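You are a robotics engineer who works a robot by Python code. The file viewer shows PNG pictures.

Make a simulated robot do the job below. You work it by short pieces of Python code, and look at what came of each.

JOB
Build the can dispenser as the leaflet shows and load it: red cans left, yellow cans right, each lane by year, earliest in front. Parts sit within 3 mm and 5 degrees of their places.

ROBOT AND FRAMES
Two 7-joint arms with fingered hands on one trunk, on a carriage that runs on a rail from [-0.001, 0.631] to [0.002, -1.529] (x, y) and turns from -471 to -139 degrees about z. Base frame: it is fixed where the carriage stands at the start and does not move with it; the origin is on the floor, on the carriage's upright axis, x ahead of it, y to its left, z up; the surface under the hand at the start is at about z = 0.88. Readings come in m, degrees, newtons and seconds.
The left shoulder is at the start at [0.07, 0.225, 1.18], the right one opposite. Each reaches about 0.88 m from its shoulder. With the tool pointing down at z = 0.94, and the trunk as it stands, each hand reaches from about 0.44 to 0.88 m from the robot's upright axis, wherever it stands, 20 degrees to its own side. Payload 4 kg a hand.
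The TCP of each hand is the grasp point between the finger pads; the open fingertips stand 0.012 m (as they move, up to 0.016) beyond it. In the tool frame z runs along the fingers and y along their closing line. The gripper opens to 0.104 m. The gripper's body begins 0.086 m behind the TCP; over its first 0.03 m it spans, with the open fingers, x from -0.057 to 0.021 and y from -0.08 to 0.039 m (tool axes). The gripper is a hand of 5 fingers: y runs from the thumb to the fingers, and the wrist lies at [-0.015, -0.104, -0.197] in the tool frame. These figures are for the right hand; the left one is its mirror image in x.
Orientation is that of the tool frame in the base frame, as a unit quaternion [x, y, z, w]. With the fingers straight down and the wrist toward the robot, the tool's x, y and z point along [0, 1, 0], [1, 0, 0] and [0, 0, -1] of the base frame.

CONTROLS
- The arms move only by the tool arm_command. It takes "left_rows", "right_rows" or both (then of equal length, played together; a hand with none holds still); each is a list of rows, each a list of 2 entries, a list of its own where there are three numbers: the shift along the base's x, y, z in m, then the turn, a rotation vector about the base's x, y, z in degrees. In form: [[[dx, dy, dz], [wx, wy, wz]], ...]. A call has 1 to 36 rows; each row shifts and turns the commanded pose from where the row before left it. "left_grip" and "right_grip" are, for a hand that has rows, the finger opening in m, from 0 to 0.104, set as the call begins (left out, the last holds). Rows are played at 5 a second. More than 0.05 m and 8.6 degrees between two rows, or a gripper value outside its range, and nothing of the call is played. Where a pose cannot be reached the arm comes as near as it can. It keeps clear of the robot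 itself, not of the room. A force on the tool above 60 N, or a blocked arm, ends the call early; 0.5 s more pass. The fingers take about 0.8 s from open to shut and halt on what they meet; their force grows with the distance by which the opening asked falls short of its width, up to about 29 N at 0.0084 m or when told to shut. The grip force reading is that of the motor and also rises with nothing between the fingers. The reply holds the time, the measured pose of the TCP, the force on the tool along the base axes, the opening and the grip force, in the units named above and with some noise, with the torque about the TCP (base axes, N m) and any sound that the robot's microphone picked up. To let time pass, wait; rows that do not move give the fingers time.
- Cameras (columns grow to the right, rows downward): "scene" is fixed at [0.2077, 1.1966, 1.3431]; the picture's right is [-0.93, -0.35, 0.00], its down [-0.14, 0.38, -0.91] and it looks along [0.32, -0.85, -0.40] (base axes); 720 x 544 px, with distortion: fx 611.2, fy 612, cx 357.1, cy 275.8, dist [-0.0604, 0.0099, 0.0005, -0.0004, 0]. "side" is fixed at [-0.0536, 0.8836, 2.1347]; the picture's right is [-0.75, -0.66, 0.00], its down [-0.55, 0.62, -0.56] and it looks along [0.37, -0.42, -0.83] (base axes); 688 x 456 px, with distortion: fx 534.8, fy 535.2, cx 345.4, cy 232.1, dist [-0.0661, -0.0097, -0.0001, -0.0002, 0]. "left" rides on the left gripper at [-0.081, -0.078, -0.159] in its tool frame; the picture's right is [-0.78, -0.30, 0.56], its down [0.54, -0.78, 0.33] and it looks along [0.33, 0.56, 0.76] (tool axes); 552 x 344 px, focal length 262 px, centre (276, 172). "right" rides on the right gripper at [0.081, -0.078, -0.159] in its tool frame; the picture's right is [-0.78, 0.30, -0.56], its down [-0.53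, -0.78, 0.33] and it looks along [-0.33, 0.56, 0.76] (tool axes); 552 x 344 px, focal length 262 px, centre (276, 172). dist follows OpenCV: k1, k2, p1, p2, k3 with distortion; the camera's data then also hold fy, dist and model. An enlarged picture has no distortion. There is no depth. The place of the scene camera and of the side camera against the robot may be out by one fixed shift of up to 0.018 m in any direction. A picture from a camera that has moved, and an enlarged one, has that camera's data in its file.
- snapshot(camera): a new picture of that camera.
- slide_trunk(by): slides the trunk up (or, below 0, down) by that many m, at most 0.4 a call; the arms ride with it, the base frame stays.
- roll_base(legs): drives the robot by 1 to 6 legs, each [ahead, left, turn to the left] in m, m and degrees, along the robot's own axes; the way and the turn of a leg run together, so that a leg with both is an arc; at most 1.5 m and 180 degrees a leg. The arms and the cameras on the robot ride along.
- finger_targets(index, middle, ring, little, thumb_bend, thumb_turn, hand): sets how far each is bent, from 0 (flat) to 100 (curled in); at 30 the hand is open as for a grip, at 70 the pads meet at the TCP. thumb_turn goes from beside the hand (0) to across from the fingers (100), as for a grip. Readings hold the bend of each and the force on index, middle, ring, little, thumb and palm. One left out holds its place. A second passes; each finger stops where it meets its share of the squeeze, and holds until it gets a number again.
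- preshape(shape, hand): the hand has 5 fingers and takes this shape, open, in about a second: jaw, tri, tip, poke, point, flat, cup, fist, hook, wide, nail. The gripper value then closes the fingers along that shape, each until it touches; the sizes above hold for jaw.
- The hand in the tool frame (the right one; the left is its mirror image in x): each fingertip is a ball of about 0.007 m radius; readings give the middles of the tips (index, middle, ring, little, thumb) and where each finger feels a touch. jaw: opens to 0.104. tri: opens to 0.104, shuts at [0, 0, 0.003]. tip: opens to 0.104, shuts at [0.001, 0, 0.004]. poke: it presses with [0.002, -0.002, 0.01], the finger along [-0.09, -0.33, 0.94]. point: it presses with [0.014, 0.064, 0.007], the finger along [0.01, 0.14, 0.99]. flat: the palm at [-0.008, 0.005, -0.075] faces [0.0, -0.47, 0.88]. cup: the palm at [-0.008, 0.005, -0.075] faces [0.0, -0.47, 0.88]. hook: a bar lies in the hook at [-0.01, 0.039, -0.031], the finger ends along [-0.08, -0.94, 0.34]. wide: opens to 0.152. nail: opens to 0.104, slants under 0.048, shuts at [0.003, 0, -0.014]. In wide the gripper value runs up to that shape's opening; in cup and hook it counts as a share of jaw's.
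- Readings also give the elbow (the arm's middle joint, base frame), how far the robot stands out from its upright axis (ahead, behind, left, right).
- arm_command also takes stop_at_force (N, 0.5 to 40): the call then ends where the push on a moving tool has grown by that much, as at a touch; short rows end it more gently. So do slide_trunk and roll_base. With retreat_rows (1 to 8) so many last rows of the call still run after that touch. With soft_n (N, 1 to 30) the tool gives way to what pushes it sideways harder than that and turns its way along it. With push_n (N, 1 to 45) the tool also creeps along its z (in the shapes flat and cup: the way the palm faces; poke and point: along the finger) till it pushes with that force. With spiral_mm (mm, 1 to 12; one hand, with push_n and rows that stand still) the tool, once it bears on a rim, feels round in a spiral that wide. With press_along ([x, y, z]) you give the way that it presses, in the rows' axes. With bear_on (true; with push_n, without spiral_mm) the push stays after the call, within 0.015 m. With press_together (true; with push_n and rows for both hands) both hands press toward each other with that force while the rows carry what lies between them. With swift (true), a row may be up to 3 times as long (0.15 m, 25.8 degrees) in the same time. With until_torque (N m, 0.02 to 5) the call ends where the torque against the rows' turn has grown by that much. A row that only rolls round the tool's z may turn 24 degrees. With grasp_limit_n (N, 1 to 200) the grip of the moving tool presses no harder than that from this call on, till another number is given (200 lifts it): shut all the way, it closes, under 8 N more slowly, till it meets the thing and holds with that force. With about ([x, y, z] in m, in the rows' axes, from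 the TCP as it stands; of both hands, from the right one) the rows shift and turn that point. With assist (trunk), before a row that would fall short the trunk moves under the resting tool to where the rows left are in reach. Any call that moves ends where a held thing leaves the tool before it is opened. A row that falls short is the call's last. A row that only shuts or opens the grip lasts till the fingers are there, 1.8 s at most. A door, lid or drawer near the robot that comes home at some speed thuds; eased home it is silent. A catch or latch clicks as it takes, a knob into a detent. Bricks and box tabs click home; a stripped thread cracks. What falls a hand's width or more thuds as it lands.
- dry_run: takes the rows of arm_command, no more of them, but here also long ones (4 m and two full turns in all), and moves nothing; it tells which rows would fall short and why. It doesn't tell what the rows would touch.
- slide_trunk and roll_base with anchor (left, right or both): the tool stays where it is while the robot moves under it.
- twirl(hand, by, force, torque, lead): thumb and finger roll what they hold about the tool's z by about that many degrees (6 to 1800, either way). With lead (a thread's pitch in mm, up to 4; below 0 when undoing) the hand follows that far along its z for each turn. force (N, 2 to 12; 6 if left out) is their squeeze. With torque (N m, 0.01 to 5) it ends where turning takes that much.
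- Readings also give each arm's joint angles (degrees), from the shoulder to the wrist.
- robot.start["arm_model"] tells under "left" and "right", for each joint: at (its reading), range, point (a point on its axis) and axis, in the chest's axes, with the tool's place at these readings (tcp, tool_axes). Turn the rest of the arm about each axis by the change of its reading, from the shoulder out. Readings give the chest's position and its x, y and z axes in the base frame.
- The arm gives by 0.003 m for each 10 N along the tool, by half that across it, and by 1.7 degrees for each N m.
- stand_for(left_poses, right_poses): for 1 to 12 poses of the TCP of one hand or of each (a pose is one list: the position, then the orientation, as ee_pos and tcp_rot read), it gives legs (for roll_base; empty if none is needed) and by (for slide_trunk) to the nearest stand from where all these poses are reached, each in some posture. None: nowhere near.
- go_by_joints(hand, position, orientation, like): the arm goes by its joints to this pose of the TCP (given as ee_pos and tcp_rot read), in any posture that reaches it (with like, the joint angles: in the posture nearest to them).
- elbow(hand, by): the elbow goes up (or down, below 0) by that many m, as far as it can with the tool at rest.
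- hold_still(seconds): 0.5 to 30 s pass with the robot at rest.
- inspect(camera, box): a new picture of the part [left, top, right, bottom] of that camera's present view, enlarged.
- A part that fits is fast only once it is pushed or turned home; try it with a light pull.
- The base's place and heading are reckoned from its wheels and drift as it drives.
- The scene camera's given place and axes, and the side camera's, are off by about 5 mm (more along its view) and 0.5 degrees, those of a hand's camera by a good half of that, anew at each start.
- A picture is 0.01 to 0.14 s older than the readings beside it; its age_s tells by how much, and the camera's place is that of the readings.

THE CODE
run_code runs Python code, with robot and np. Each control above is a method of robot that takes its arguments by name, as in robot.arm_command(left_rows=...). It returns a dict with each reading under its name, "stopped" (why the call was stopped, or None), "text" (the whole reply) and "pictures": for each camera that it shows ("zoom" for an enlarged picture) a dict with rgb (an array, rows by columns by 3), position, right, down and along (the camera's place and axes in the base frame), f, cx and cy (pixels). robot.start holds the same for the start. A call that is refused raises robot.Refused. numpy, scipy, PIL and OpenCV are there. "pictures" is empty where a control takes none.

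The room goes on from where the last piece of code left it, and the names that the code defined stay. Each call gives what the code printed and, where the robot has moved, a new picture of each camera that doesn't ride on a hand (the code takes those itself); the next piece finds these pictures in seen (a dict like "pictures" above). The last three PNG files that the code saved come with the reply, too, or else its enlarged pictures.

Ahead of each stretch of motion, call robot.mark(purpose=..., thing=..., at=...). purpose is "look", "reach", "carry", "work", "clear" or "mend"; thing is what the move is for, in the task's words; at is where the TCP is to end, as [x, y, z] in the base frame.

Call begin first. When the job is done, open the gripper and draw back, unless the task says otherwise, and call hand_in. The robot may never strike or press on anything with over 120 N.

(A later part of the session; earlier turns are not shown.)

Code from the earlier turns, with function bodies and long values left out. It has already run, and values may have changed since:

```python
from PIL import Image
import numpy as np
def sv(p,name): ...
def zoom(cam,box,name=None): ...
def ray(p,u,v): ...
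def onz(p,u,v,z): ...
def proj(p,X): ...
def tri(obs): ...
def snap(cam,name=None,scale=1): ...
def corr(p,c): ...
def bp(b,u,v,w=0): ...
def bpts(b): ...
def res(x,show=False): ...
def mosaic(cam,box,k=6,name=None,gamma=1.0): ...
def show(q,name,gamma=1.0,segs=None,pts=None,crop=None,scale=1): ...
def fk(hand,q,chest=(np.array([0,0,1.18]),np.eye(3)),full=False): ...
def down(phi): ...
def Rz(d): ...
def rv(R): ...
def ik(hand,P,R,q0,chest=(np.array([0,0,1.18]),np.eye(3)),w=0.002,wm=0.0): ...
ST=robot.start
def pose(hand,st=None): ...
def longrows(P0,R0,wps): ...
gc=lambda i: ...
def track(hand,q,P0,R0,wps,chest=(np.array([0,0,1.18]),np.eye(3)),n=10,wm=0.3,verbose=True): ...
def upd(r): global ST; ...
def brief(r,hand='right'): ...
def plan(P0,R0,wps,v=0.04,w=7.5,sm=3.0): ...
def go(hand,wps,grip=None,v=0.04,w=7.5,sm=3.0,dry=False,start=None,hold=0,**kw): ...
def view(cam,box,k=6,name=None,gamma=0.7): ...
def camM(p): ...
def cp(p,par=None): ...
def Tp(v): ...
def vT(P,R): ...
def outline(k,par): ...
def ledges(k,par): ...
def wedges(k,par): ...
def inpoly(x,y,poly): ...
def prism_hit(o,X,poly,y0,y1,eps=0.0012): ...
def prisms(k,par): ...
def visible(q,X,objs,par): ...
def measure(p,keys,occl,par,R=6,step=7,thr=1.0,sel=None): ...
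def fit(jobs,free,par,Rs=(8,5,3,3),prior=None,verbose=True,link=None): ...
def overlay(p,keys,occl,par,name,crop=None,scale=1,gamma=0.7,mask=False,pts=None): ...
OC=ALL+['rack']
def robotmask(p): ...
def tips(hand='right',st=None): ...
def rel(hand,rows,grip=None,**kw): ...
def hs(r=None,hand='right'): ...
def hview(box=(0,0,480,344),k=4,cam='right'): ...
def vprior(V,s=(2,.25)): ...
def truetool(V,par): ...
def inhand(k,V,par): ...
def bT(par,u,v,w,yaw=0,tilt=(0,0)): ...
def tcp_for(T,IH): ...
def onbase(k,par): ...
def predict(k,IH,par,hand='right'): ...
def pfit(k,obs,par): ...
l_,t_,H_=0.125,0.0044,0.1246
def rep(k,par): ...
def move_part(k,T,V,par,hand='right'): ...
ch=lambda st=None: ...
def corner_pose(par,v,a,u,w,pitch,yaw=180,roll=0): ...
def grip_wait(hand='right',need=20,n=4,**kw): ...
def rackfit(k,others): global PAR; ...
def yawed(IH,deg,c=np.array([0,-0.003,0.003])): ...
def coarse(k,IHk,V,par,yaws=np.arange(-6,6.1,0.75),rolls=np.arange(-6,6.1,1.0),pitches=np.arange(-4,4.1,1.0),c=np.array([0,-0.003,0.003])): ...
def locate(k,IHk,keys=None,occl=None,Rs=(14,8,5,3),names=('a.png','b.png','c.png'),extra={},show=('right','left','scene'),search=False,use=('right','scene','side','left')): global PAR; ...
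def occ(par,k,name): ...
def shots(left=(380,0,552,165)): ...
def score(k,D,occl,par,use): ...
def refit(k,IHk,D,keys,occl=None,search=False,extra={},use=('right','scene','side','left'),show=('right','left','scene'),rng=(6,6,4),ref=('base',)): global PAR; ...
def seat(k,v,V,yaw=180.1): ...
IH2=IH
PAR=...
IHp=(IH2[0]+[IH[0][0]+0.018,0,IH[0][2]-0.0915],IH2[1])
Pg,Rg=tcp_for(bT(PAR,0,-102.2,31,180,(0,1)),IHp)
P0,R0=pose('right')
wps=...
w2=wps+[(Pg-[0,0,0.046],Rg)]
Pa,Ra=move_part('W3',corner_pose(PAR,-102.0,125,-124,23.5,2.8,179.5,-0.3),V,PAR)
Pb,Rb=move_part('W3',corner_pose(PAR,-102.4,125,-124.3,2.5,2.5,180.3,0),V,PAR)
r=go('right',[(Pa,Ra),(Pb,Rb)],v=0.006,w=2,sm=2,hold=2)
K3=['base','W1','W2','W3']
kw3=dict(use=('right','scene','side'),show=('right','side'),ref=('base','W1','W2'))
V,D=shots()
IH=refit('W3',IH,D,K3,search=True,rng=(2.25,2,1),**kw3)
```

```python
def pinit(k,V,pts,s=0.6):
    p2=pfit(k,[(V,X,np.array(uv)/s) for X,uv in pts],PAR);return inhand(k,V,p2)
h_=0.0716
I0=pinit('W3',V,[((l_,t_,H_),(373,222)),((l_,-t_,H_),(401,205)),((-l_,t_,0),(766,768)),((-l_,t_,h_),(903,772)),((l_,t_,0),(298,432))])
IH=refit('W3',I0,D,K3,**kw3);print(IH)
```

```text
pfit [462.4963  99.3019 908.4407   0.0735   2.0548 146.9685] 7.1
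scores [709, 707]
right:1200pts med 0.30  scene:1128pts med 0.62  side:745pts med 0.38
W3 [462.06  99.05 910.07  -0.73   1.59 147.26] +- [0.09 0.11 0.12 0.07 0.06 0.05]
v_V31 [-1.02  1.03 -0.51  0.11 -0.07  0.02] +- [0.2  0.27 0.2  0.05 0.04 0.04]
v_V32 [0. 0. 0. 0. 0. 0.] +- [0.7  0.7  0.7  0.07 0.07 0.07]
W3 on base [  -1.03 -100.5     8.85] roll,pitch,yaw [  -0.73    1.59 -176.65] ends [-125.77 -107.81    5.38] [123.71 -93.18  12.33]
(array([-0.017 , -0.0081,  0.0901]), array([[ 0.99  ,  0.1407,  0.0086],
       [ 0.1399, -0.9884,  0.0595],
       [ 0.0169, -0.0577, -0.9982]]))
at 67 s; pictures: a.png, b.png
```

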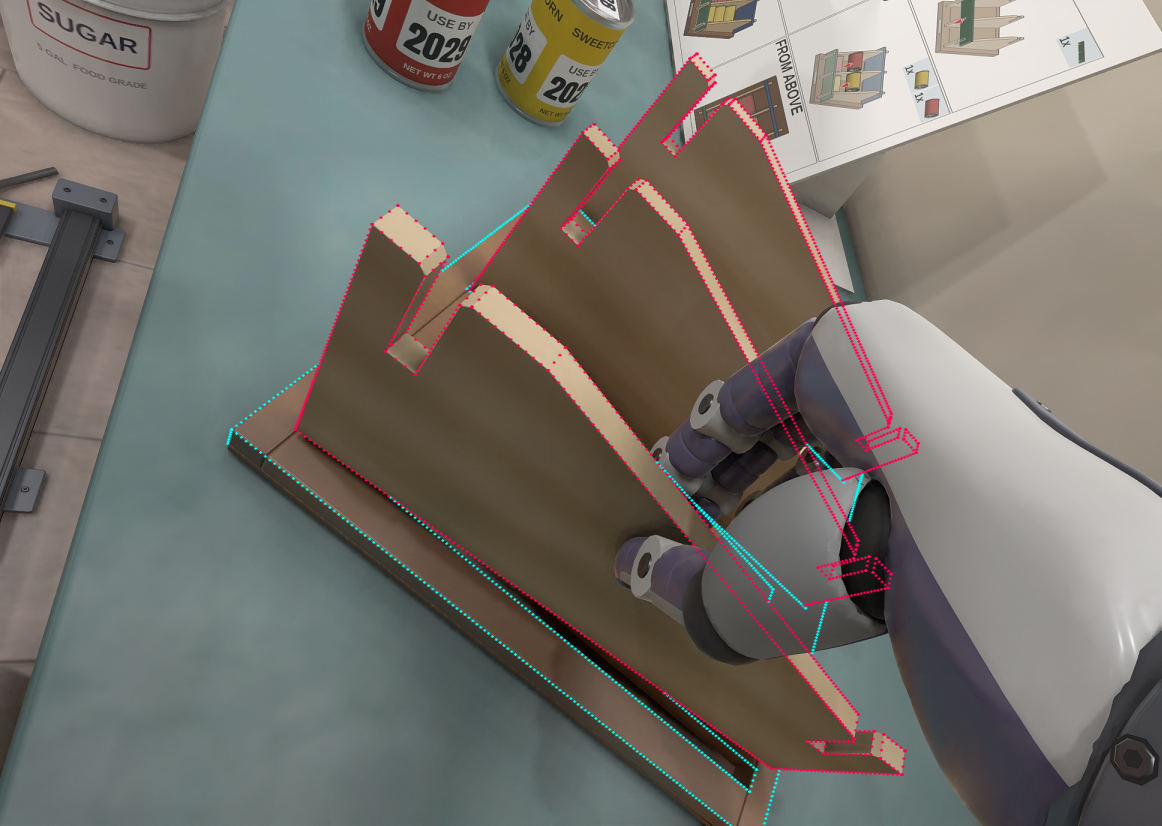

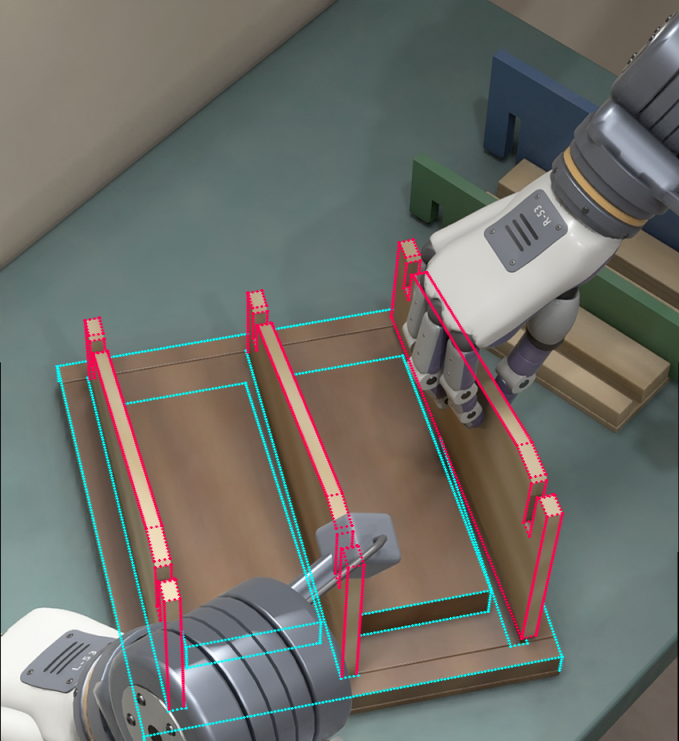

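```python
Pb,Rb=move_part('W3',corner_pose(PAR,-102.2,125,-124.3,2.0,2.4,180.0,-0.2),V,PAR)
r=go('right',[(Pb,Rb)],v=0.002,w=0.9,sm=2,hold=2);hs()
V,D=shots();IH=refit('W3',IH,D,K3,search=True,rng=(3.75,2,1),**kw3);print(IH)
```

```text
stop: None t 68.9 P [0.4465 0.1074 0.9994] phi 62.37 z [ 0.0552  0.0317 -0.998 ] F [-0.5, 0.2, -0.6] M [0.01, 0.01, -0.01] w 0.0008 gf 29.1 ff [17.8, 7.3, 3.9, 0.1, 28.9, 0.0] q [105.9, 17.6, -104.6, 112.3, -108.4, 43.7, -136.0] chest [-0.0001, -0.0007, 1.1814]
{'contact_force': [-0.5, 0.2, -0.6], 'mean force': [0.06, 0.35, -0.91], 'gripper_width': 0.0008, 'grasp_force': 29.1, 'bend': [69.0, 70.0, 71.0, 71.0, 68.0, 100.0], 'finger forces': [17.8, 7.3, 3.9, 0.1, 28.9, 0.0], 'fingertips': [[0.0055, 0.0079, 0.0044], [-0.0102, 0.0069, 0.0036], [-0.0275, 0.0049, 0.0005], [-0.0432, 0.0038, -0.0122], [0.0006, -0.0098, 0.0032]], 'touch': [[0.0065, 0.004, 0.0044], [-0.0088, 0.0017, 0.0041], [-0.0265, 0.0002, 0.0], None, [-0.0002, -0.0062, 0.0035]]}
coarse [(np.float64(7.18), np.float64(0.0), np.float64(0.0), np.float64(-1.0)), (np.float64(7.17), np.float64(0.0), np.float64(-1.0), np.float64(0.0))]
scores [663, 669, 669, 669]
right:1253pts med 0.24  scene:1100pts med 0.61  side:749pts med 0.39
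W3 [462.45  96.57 908.01  -0.18   2.43 144.24] +- [0.09 0.1  0.13 0.07 0.06 0.04]
v_V33 [-0.11  1.82 -0.54  0.02 -0.03 -0.02] +- [0.19 0.25 0.19 0.05 0.04 0.03]
v_V34 [0. 0. 0. 0. 0. 0.] +- [0.7  0.7  0.7  0.07 0.07 0.07]
W3 on base [   0.75 -102.27    6.79] roll,pitch,yaw [  -0.18    2.43 -179.66] ends [-124.14 -103.      1.49] [ 125.63 -101.53   12.09]
(array([-0.0169, -0.0087,  0.0912]), array([[ 0.9902,  0.1391,  0.0081],
       [ 0.1384, -0.9887,  0.057 ],
       [ 0.0159, -0.0553, -0.9983]]))
at 69 s; pictures: scene, side, a.png, b.png
```

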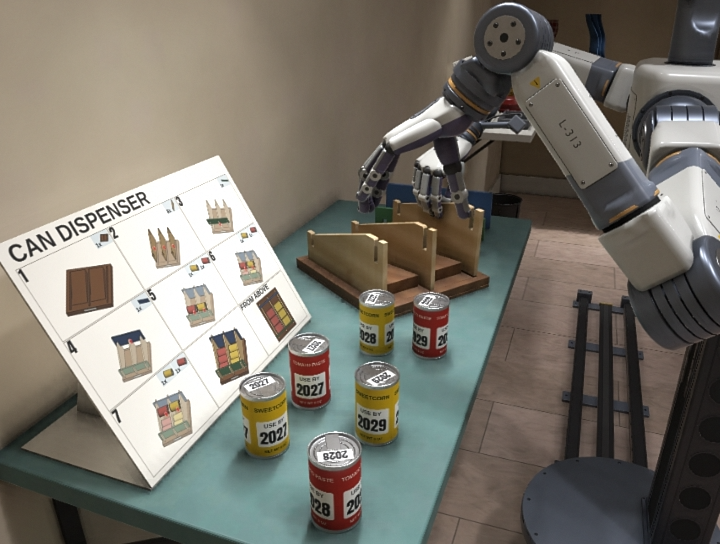

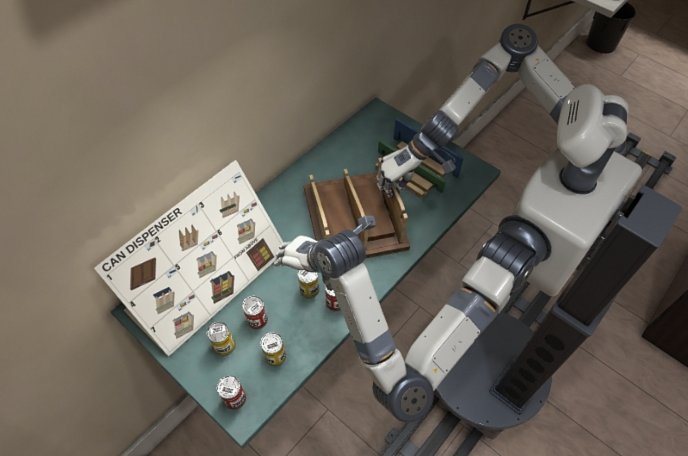

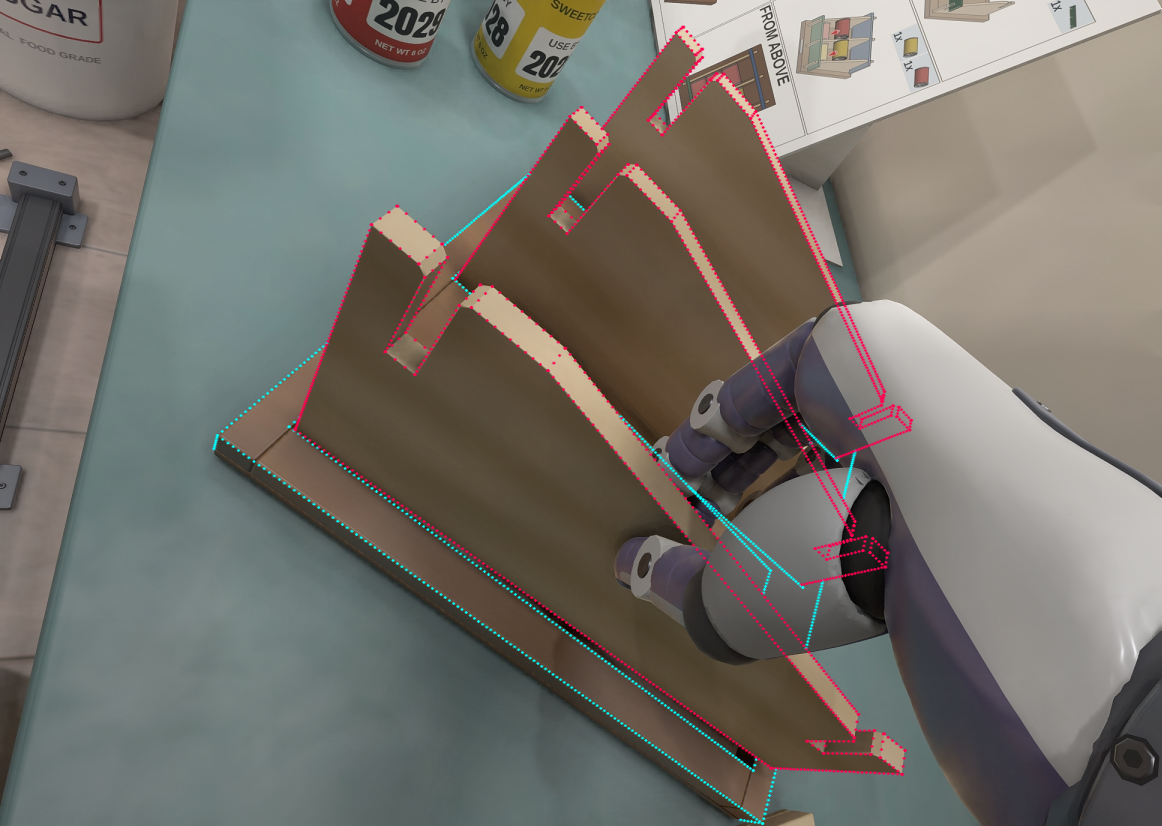

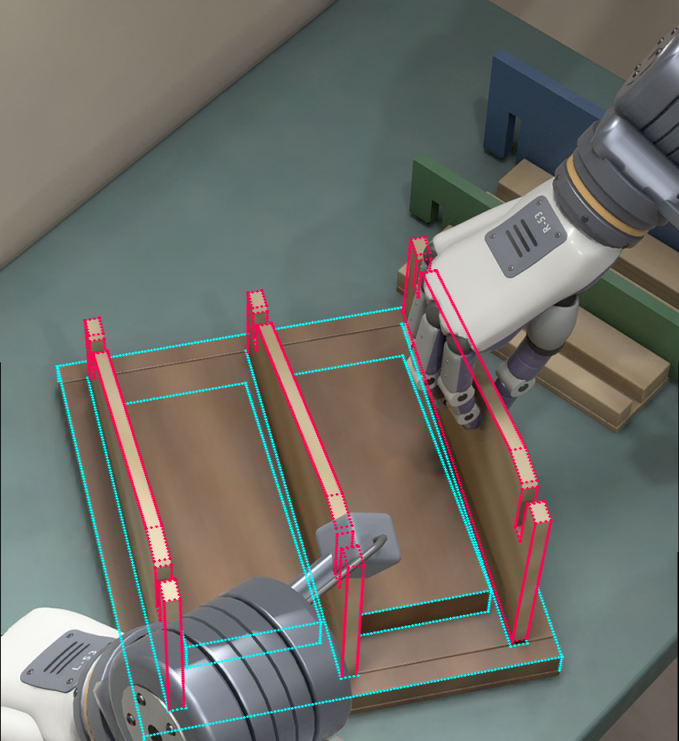

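```python
Pa,Ra=move_part('W3',corner_pose(PAR,-102.15,125,-124.3,0.7,2.45,180.05,-0.2),V,PAR)
Pb,Rb=move_part('W3',corner_pose(PAR,-102.1,125,-124.8,-4.2,2.45,180.0,-0.2),V,PAR)
r=go('right',[(Pa,Ra,0.0008),(Pb,Rb)],v=0.0015,w=0.3,sm=1,hold=1,stop_at_force=4)
V,D=shots();IH=refit('W3',IH,D,K3,**kw3);print(IH)
```

```text
stop: None t 70.5 P [0.4463 0.1086 0.9928] phi 61.92 z [ 0.0538  0.0339 -0.998 ] F [0.4, -0.4, 0.0] M [0.03, 0.06, -0.01] w 0.0009 gf 28.6 ff [18.0, 7.0, 4.6, 0.1, 29.6, 0.0] q [105.3, 17.3, -104.9, 112.3, -109.7, 43.8, -134.7] chest [-0.0002, -0.0007, 1.1814]
scores [343, 543]
right:1243pts med 0.24  scene:1089pts med 0.62  side:731pts med 0.36
W3 [460.66 100.93 902.39  -1.23   0.27 146.18] +- [0.09 0.11 0.12 0.07 0.06 0.04]
v_V35 [-1.16  1.76 -0.3   0.04  0.03 -0.05] +- [0.18 0.25 0.19 0.05 0.04 0.03]
v_V36 [0. 0. 0. 0. 0. 0.] +- [0.7  0.7  0.7  0.07 0.07 0.07]
W3 on base [ -3.27 -99.79   1.17] roll,pitch,yaw [  -1.23    0.27 -177.73] ends [-128.17 -104.75    0.57] [121.63 -94.84   1.77]
(array([-0.0154, -0.006 ,  0.0904]), array([[ 0.9949,  0.0981, -0.0238],
       [ 0.0989, -0.9945,  0.0348],
       [-0.0203, -0.0369, -0.9991]]))
at 71 s; pictures: scene, side, a.png, b.png
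```

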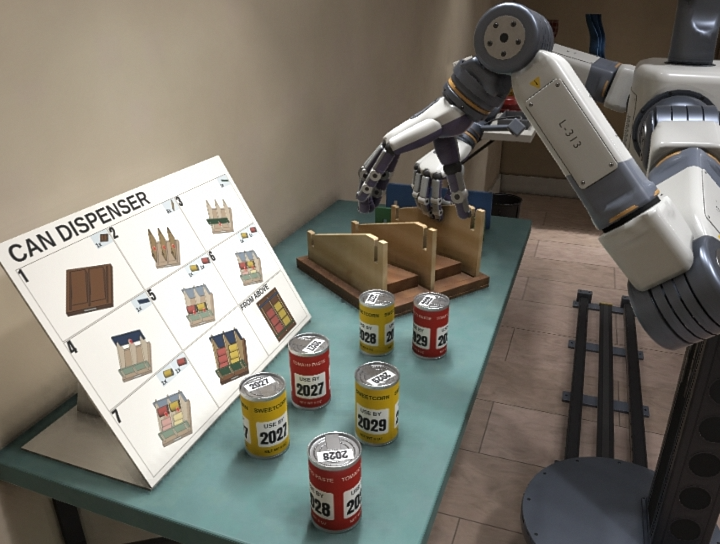

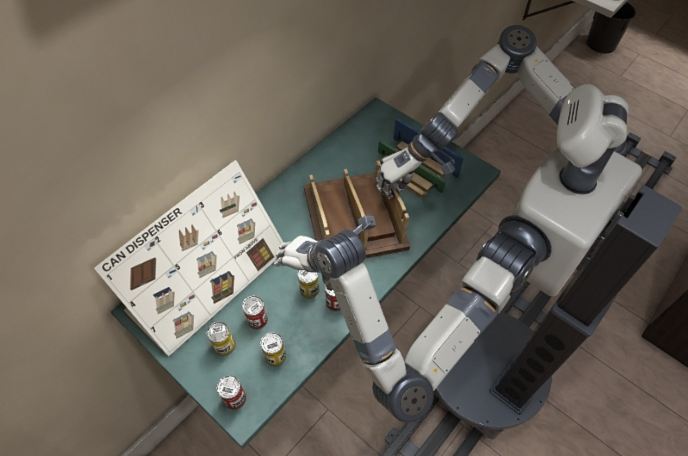

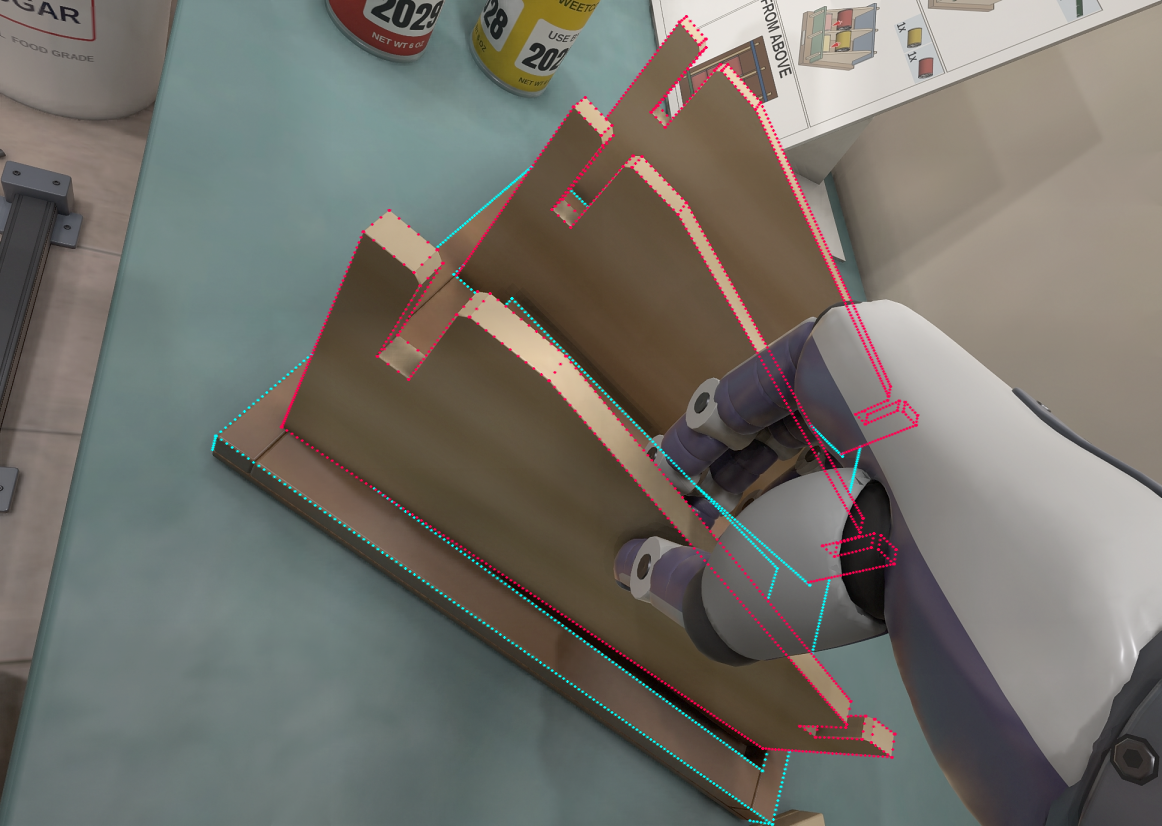

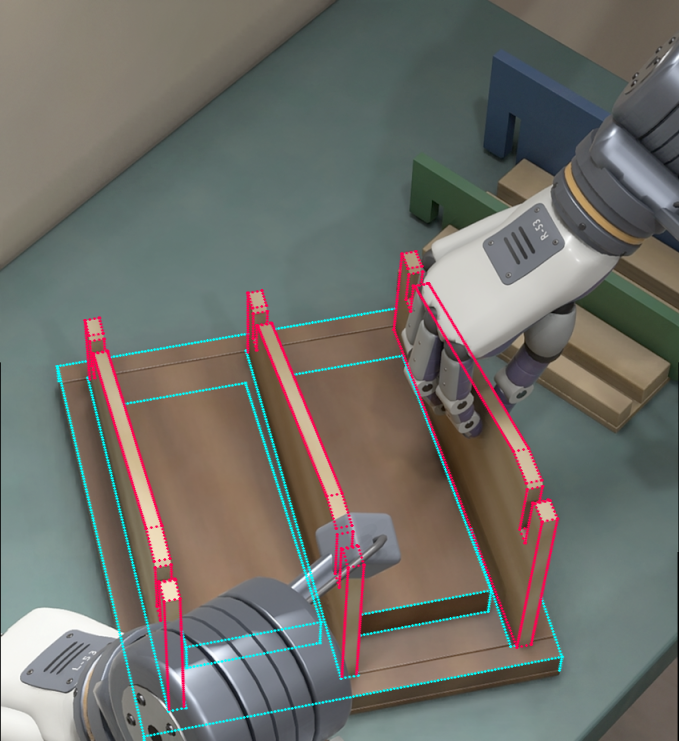

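```python
robot.mark(purpose='mend',thing='realign the third wall over its groove',at=[0.4465,0.1074,0.9994])
Pa,Ra=move_part('W3',corner_pose(PAR,-104.5,125,-127.5,2.3,1.0,182.0,-1.0),V,PAR)
Pb,Rb=move_part('W3',corner_pose(PAR,-102.2,125,-124.0,1.8,2.8,180.0,-0.3),V,PAR)
r=go('right',[(Pa,Ra),(Pb,Rb)],v=0.002,w=0.8,sm=2,hold=2);hs()
V,D=shots();IH=refit('W3',IH,D,K3,search=True,rng=(3.75,2,2),**kw3);print(IH)
```

```text
stop: None t 72.6 P [0.4466 0.1085 0.9997] phi 59.91 z [ 0.0756 -0.0038 -0.9971] F [0.0, 0.0, -1.0] M [0.03, 0.02, -0.02] w 0.0007 gf 29.3 ff [17.5, 6.6, 4.9, 0.0, 28.9, 0.0] q [106.8, 15.8, -104.7, 112.7, -110.7, 47.1, -131.4] chest [-0.0002, -0.0007, 1.1814]
{'contact_force': [0.0, 0.0, -1.0], 'mean force': [-0.22, 0.18, -1.56], 'gripper_width': 0.0007, 'grasp_force': 29.3, 'bend': [70.0, 70.0, 71.0, 71.0, 68.0, 100.0], 'finger forces': [17.5, 6.6, 4.9, 0.0, 28.9, 0.0], 'fingertips': [[0.0065, 0.0084, 0.0044], [-0.0102, 0.0069, 0.0036], [-0.0275, 0.0049, 0.0005], [-0.0432, 0.0038, -0.0122], [0.0006, -0.0098, 0.0032]], 'touch': [[0.0077, 0.0045, 0.0041], [-0.0098, 0.002, 0.0039], [-0.0272, -0.0005, -0.0002], None, [-0.0004, -0.0062, 0.003]]}
coarse [(np.float64(5.46), np.float64(-0.75), np.float64(1.0), np.float64(-2.0)), (np.float64(5.38), np.float64(-0.75), np.float64(2.0), np.float64(-2.0))]
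scores [381, 686, 689, 689]
right:1370pts med 0.28  scene:1105pts med 0.62  side:747pts med 0.39
W3 [463.35  95.94 908.78  -0.31   3.92 143.32] +- [0.09 0.1  0.12 0.07 0.06 0.04]
v_V37 [-0.15  0.06  0.74  0.1  -0.07  0.06] +- [0.18 0.23 0.17 0.05 0.04 0.03]
v_V38 [0. 0. 0. 0. 0. 0.] +- [0.7  0.7  0.7  0.07 0.07 0.07]
W3 on base [   1.85 -102.24    7.56] roll,pitch,yaw [ -0.31   3.92 179.41] ends [-122.85 -100.97   -1.  ] [ 126.55 -103.52   16.11]
(array([-0.0148, -0.0063,  0.0929]), array([[ 0.9936,  0.1131,  0.0011],
       [ 0.113 , -0.9928,  0.0393],
       [ 0.0056, -0.0389, -0.9992]]))
at 73 s; pictures: scene, side, a.png, b.png
```

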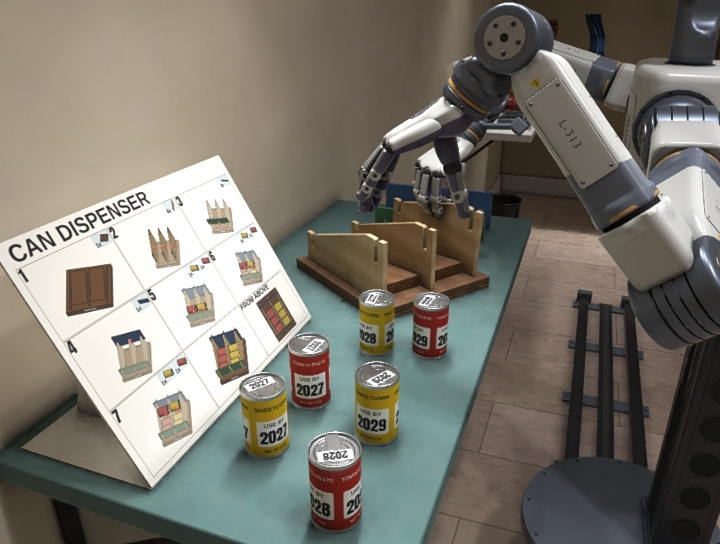

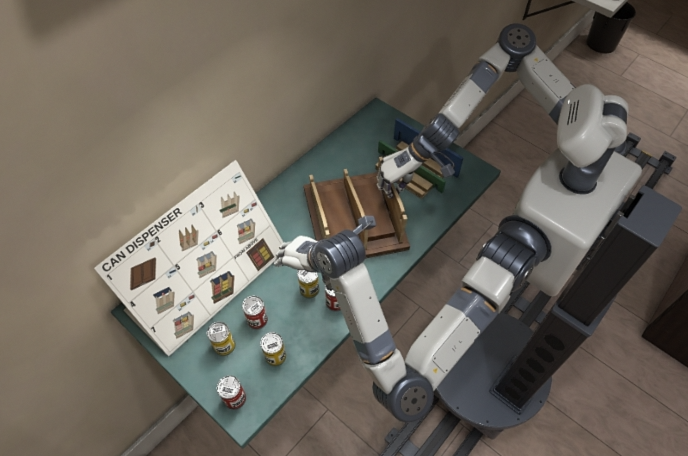

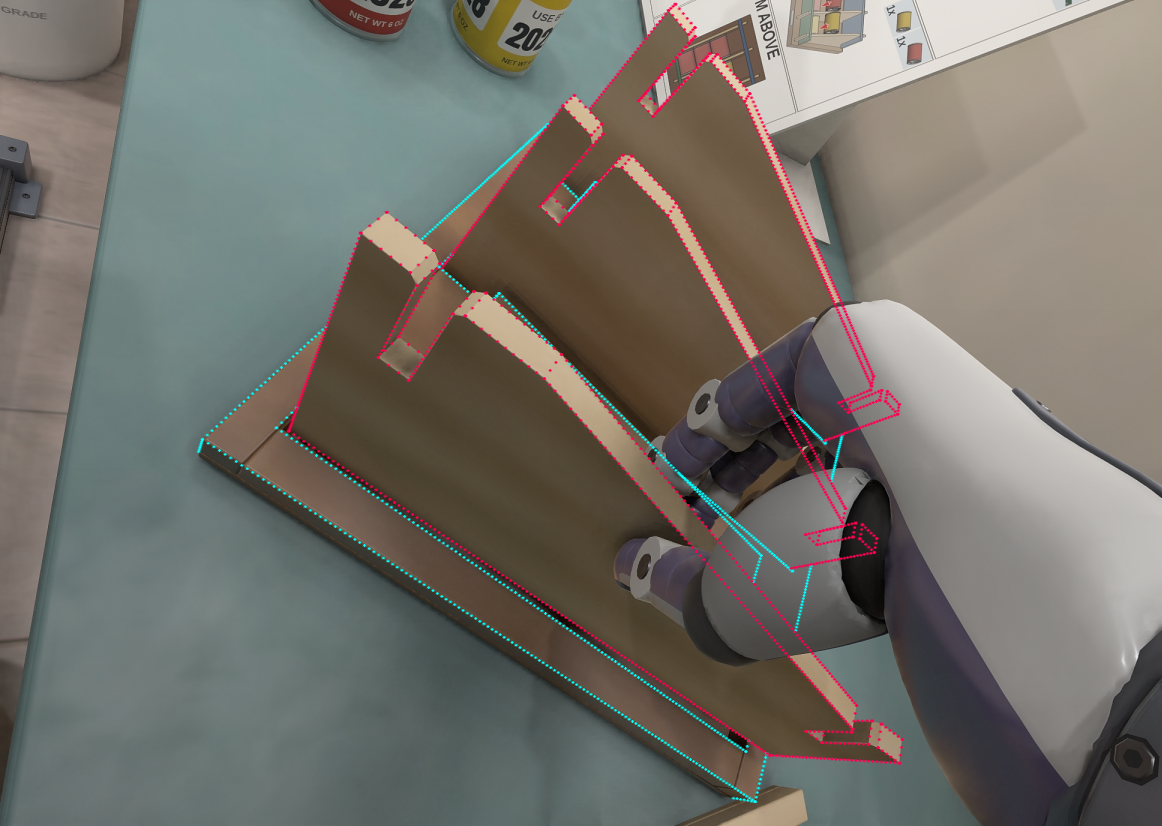

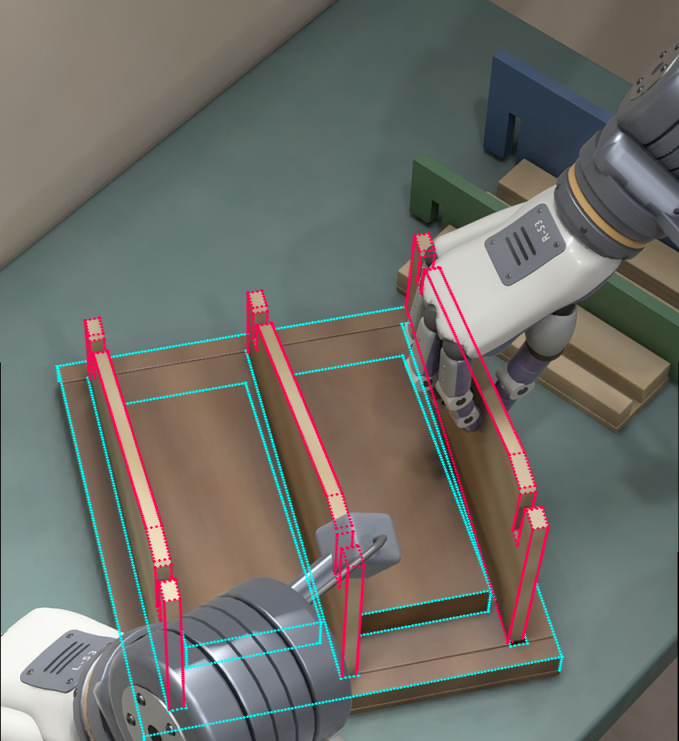

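```python
def closeups(X,cams=('right','side','scene'),keys=None,half=45,sc=6,name='a.png',Dd=None):
    Dd=Dd or D;ims=[]
    for c in cams:
        p=Dd[c];u=proj(cp(p),X)[0].astype(int);cr=[max(0,u[0]-half),max(0,u[1]-half),max(0,u[0]-half)+2*half,max(0,u[1]-half)+2*half]
        show(p,'t1.png',0.5,crop=cr,scale=sc);a=np.array(Image.open('t1.png'))
        overlay(p,keys or K3,OC,PAR,'t1.png',crop=cr,scale=sc,gamma=0.5);b=np.array(Image.open('t1.png'))
        t=np.zeros((4*half*sc,2*half*sc,3),np.uint8);t[:a.shape[0],:a.shape[1]]=a;t[2*half*sc:2*half*sc+b.shape[0],:b.shape[1]]=b;ims.append(t)
    import os;os.remove('t1.png')
    Image.fromarray(np.concatenate(ims,1)).save(name)
closeups(bT(PAR,-122,-102.2,2)[0],sc=5)
```

```text
at 73 s; pictures: a.png
```

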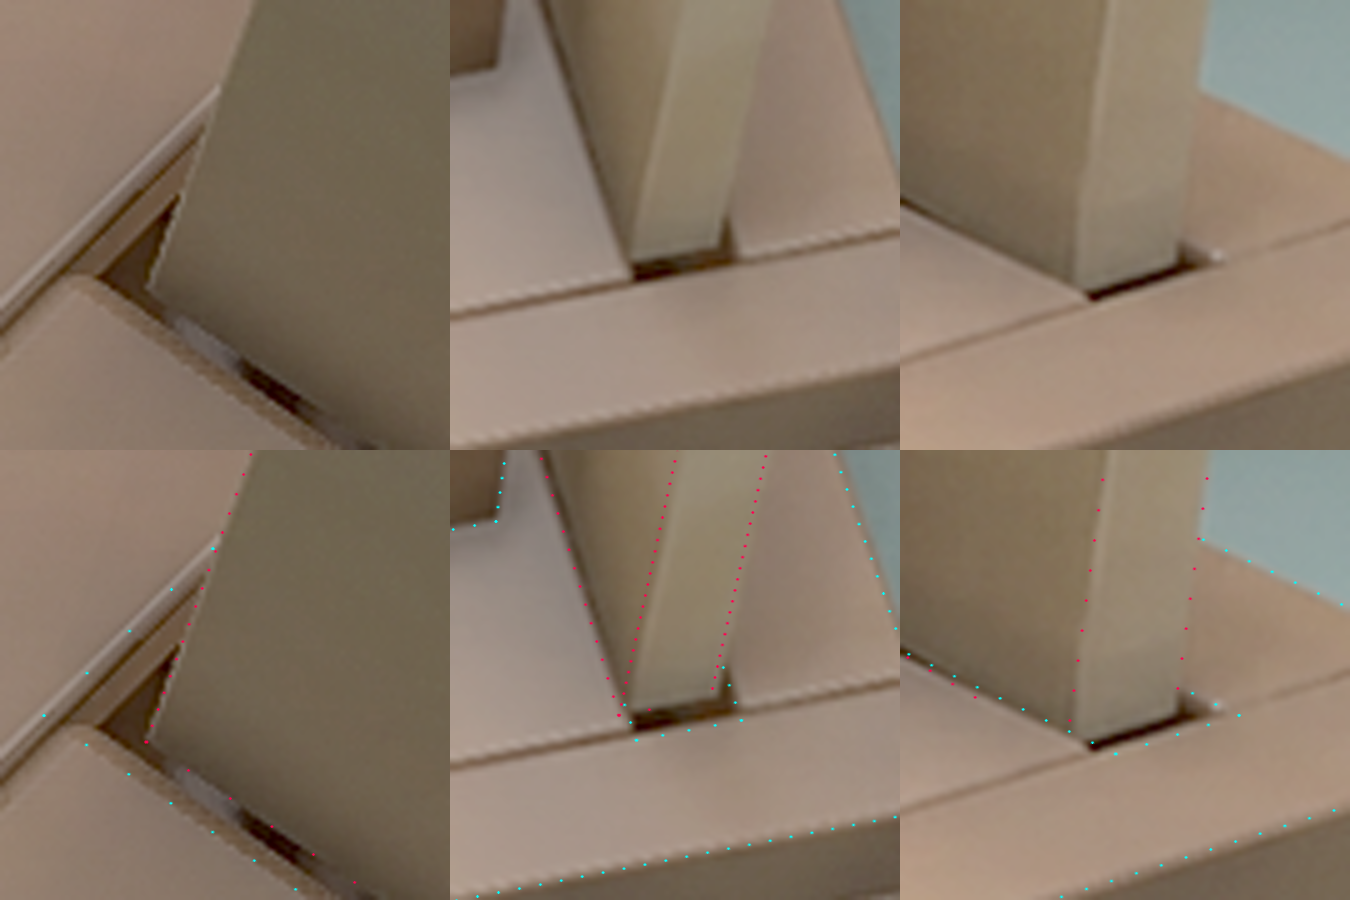

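```python
robot.mark(purpose='work',thing='press the third wall home in its groove',at=[0.4466,0.108,0.976])
Pa,Ra=move_part('W3',corner_pose(PAR,-101.4,125,-123.3,-3.5,3.8,179.7,-0.3),V,PAR)
Pb,Rb=move_part('W3',corner_pose(PAR,-101.6,125,-124.9,-6.5,3.0,180.0,-0.3),V,PAR)
r=go('right',[(Pa,Ra),(Pb,Rb)],v=0.0015,w=0.4,sm=1,hold=1,stop_at_force=4)
V,D=shots();IH=refit('W3',IH,D,K3,**kw3);print(IH)
```

```text
stop: None t 74.3 P [0.4468 0.1092 0.9941] phi 60.36 z [ 0.0626  0.002  -0.998 ] F [0.7, 0.3, -1.1] M [0.03, 0.01, 0.06] w 0.0009 gf 28.6 ff [16.3, 6.9, 4.9, 0.1, 28.1, 0.0] q [105.9, 16.0, -105.0, 112.3, -110.6, 46.1, -132.3] chest [-0.0002, -0.0006, 1.1814]
scores [602, 601]
right:1304pts med 0.27  scene:1089pts med 0.63  side:725pts med 0.36
W3 [462.97  96.35 902.46  -0.38   3.53 143.46] +- [0.09 0.11 0.13 0.08 0.07 0.05]
v_V39 [-0.41  0.39  0.2   0.02 -0.05 -0.02] +- [0.18 0.22 0.18 0.05 0.04 0.03]
v_V40 [0. 0. 0. 0. 0. 0.] +- [0.7  0.7  0.7  0.07 0.07 0.07]
W3 on base [   1.3  -102.14    1.24] roll,pitch,yaw [ -0.38   3.53 179.55] ends [-123.46 -101.16   -6.46] [ 126.06 -103.11    8.94]
(array([-0.0159, -0.0065,  0.0928]), array([[ 0.993 ,  0.118 ,  0.008 ],
       [ 0.1176, -0.9925,  0.0343],
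       [ 0.012 , -0.0331, -0.9994]]))
at 74 s; pictures: scene, side, a.png, b.png
```

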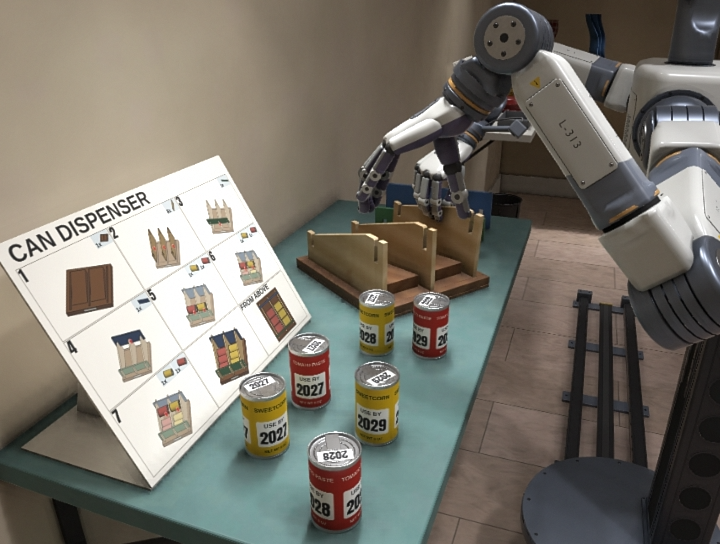

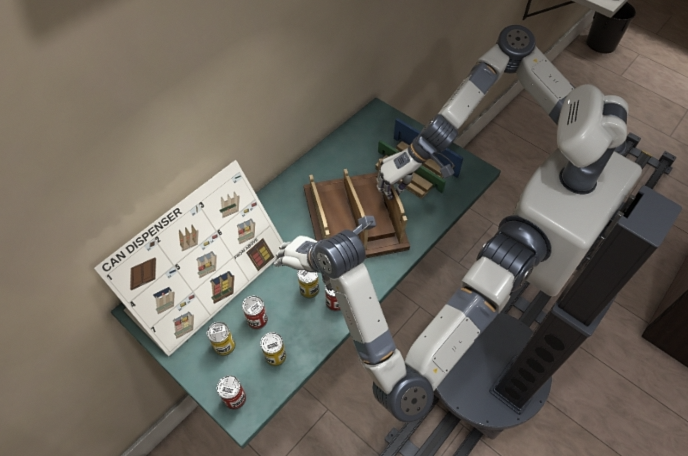

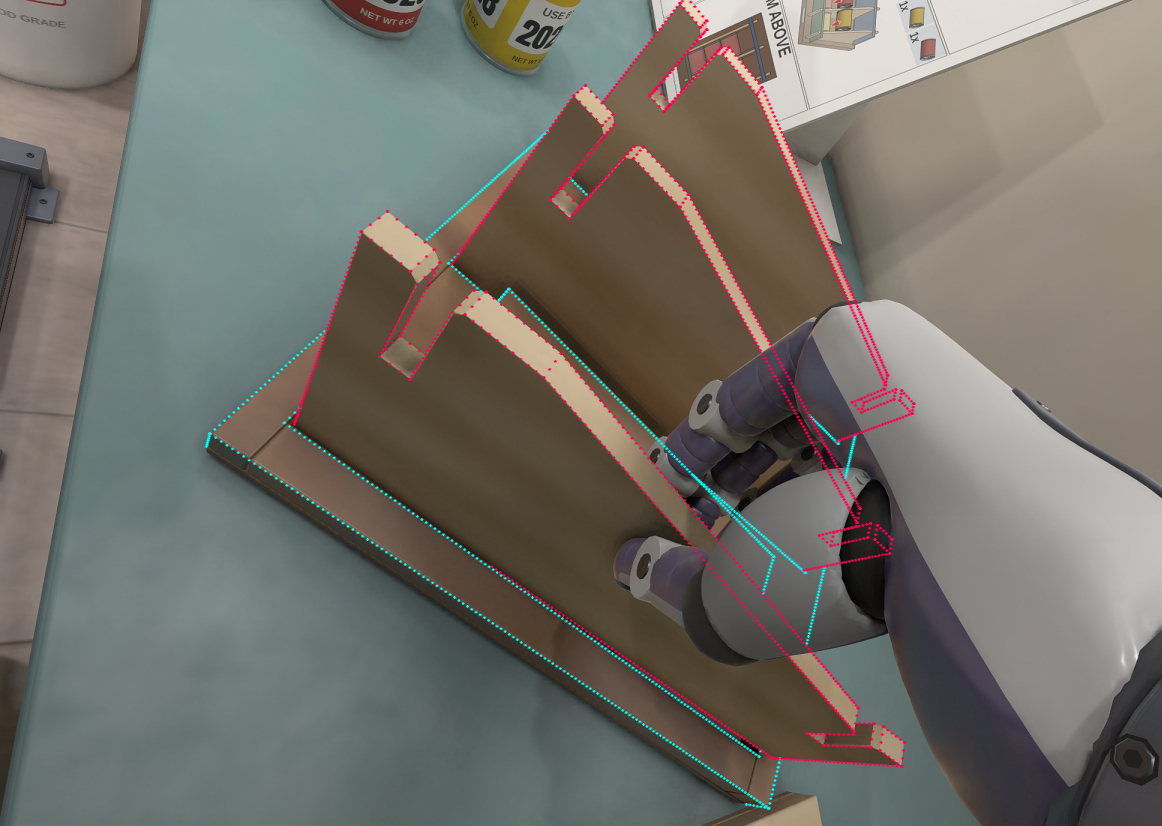

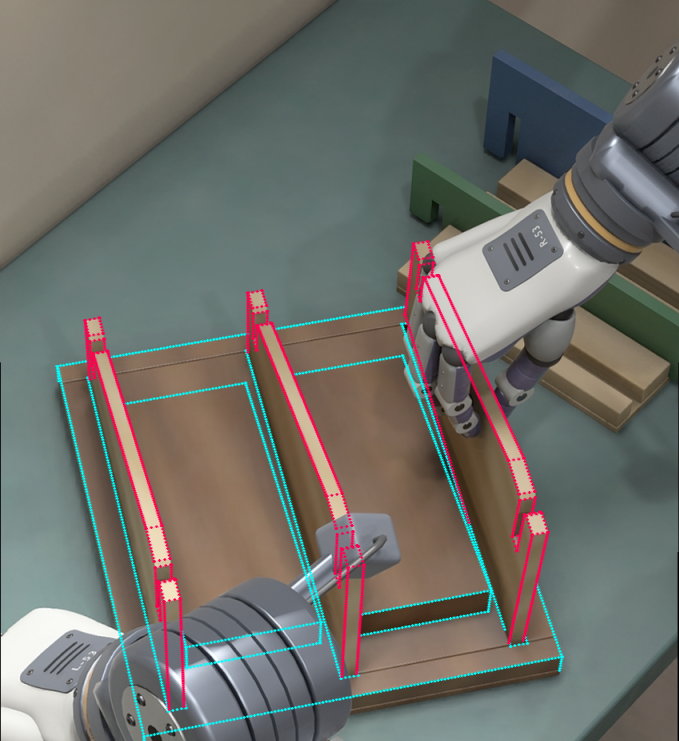

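```python
Pa,Ra=move_part('W3',corner_pose(PAR,-101.6,125,-125.6,-8.5,2.8,180.1,-0.3),V,PAR)
Pb,Rb=move_part('W3',corner_pose(PAR,-101.7,125,-125.6,-12,1.8,180.2,-0.2),V,PAR)
Pc,Rc=move_part('W3',corner_pose(PAR,-101.8,125,-125.3,-18,-0.2,180.2,0),V,PAR)
r=go('right',[(Pa,Ra),(Pb,Rb),(Pc,Rc)],v=0.002,w=0.5,sm=1,hold=2,stop_at_force=8)
V,D=shots();IH=refit('W3',IH,D,K3,search=True,rng=(1.5,2,2),**kw3);print(IH)
```

```text
stop: stopped in row 12 (right hand): the force on the tool changed by as much as was asked; the commanded pose now lies on the row's line, as far along as the tool got t 77.3 P [0.4497 0.1071 0.9775] phi 60.92 z [ 0.0125  0.0401 -0.9991] F [-0.8, 0.4, 0.8] M [-0.05, 0.0, 0.02] w 0.001 gf 29.2 ff [17.1, 7.1, 4.0, 0.0, 28.5, 0.0] q [103.5, 17.3, -106.3, 110.6, -109.0, 41.9, -135.3] chest [0.0003, 0.0005, 1.1829]
coarse [(np.float64(6.22), np.float64(1.5), np.float64(-1.0), np.float64(1.0)), (np.float64(6.17), np.float64(1.5), np.float64(-2.0), np.float64(1.0))]
scores [512, 520, 520, 520]
right:1195pts med 0.27  scene:1070pts med 0.62  side:651pts med 0.33
W3 [462.3   97.96 886.6    0.18  -0.04 143.87] +- [0.11 0.2  0.13 0.14 0.07 0.05]
v_V41 [-0.24  1.76  0.26  0.08 -0.03 -0.08] +- [0.18 0.22 0.17 0.05 0.04 0.03]
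v_V42 [0. 0. 0. 0. 0. 0.] +- [0.7  0.7  0.7  0.07 0.07 0.07]
W3 on base [  -0.19 -101.23  -14.62] roll,pitch,yaw [  0.18  -0.04 179.97] ends [-125.19 -101.16  -14.53] [ 124.81 -101.3   -14.71]
(array([-0.0173, -0.0073,  0.0909]), array([[ 0.9925,  0.1217,  0.0078],
       [ 0.1212, -0.9916,  0.0458],
       [ 0.0133, -0.0445, -0.9989]]))
at 77 s; pictures: scene, side, a.png, b.png
```

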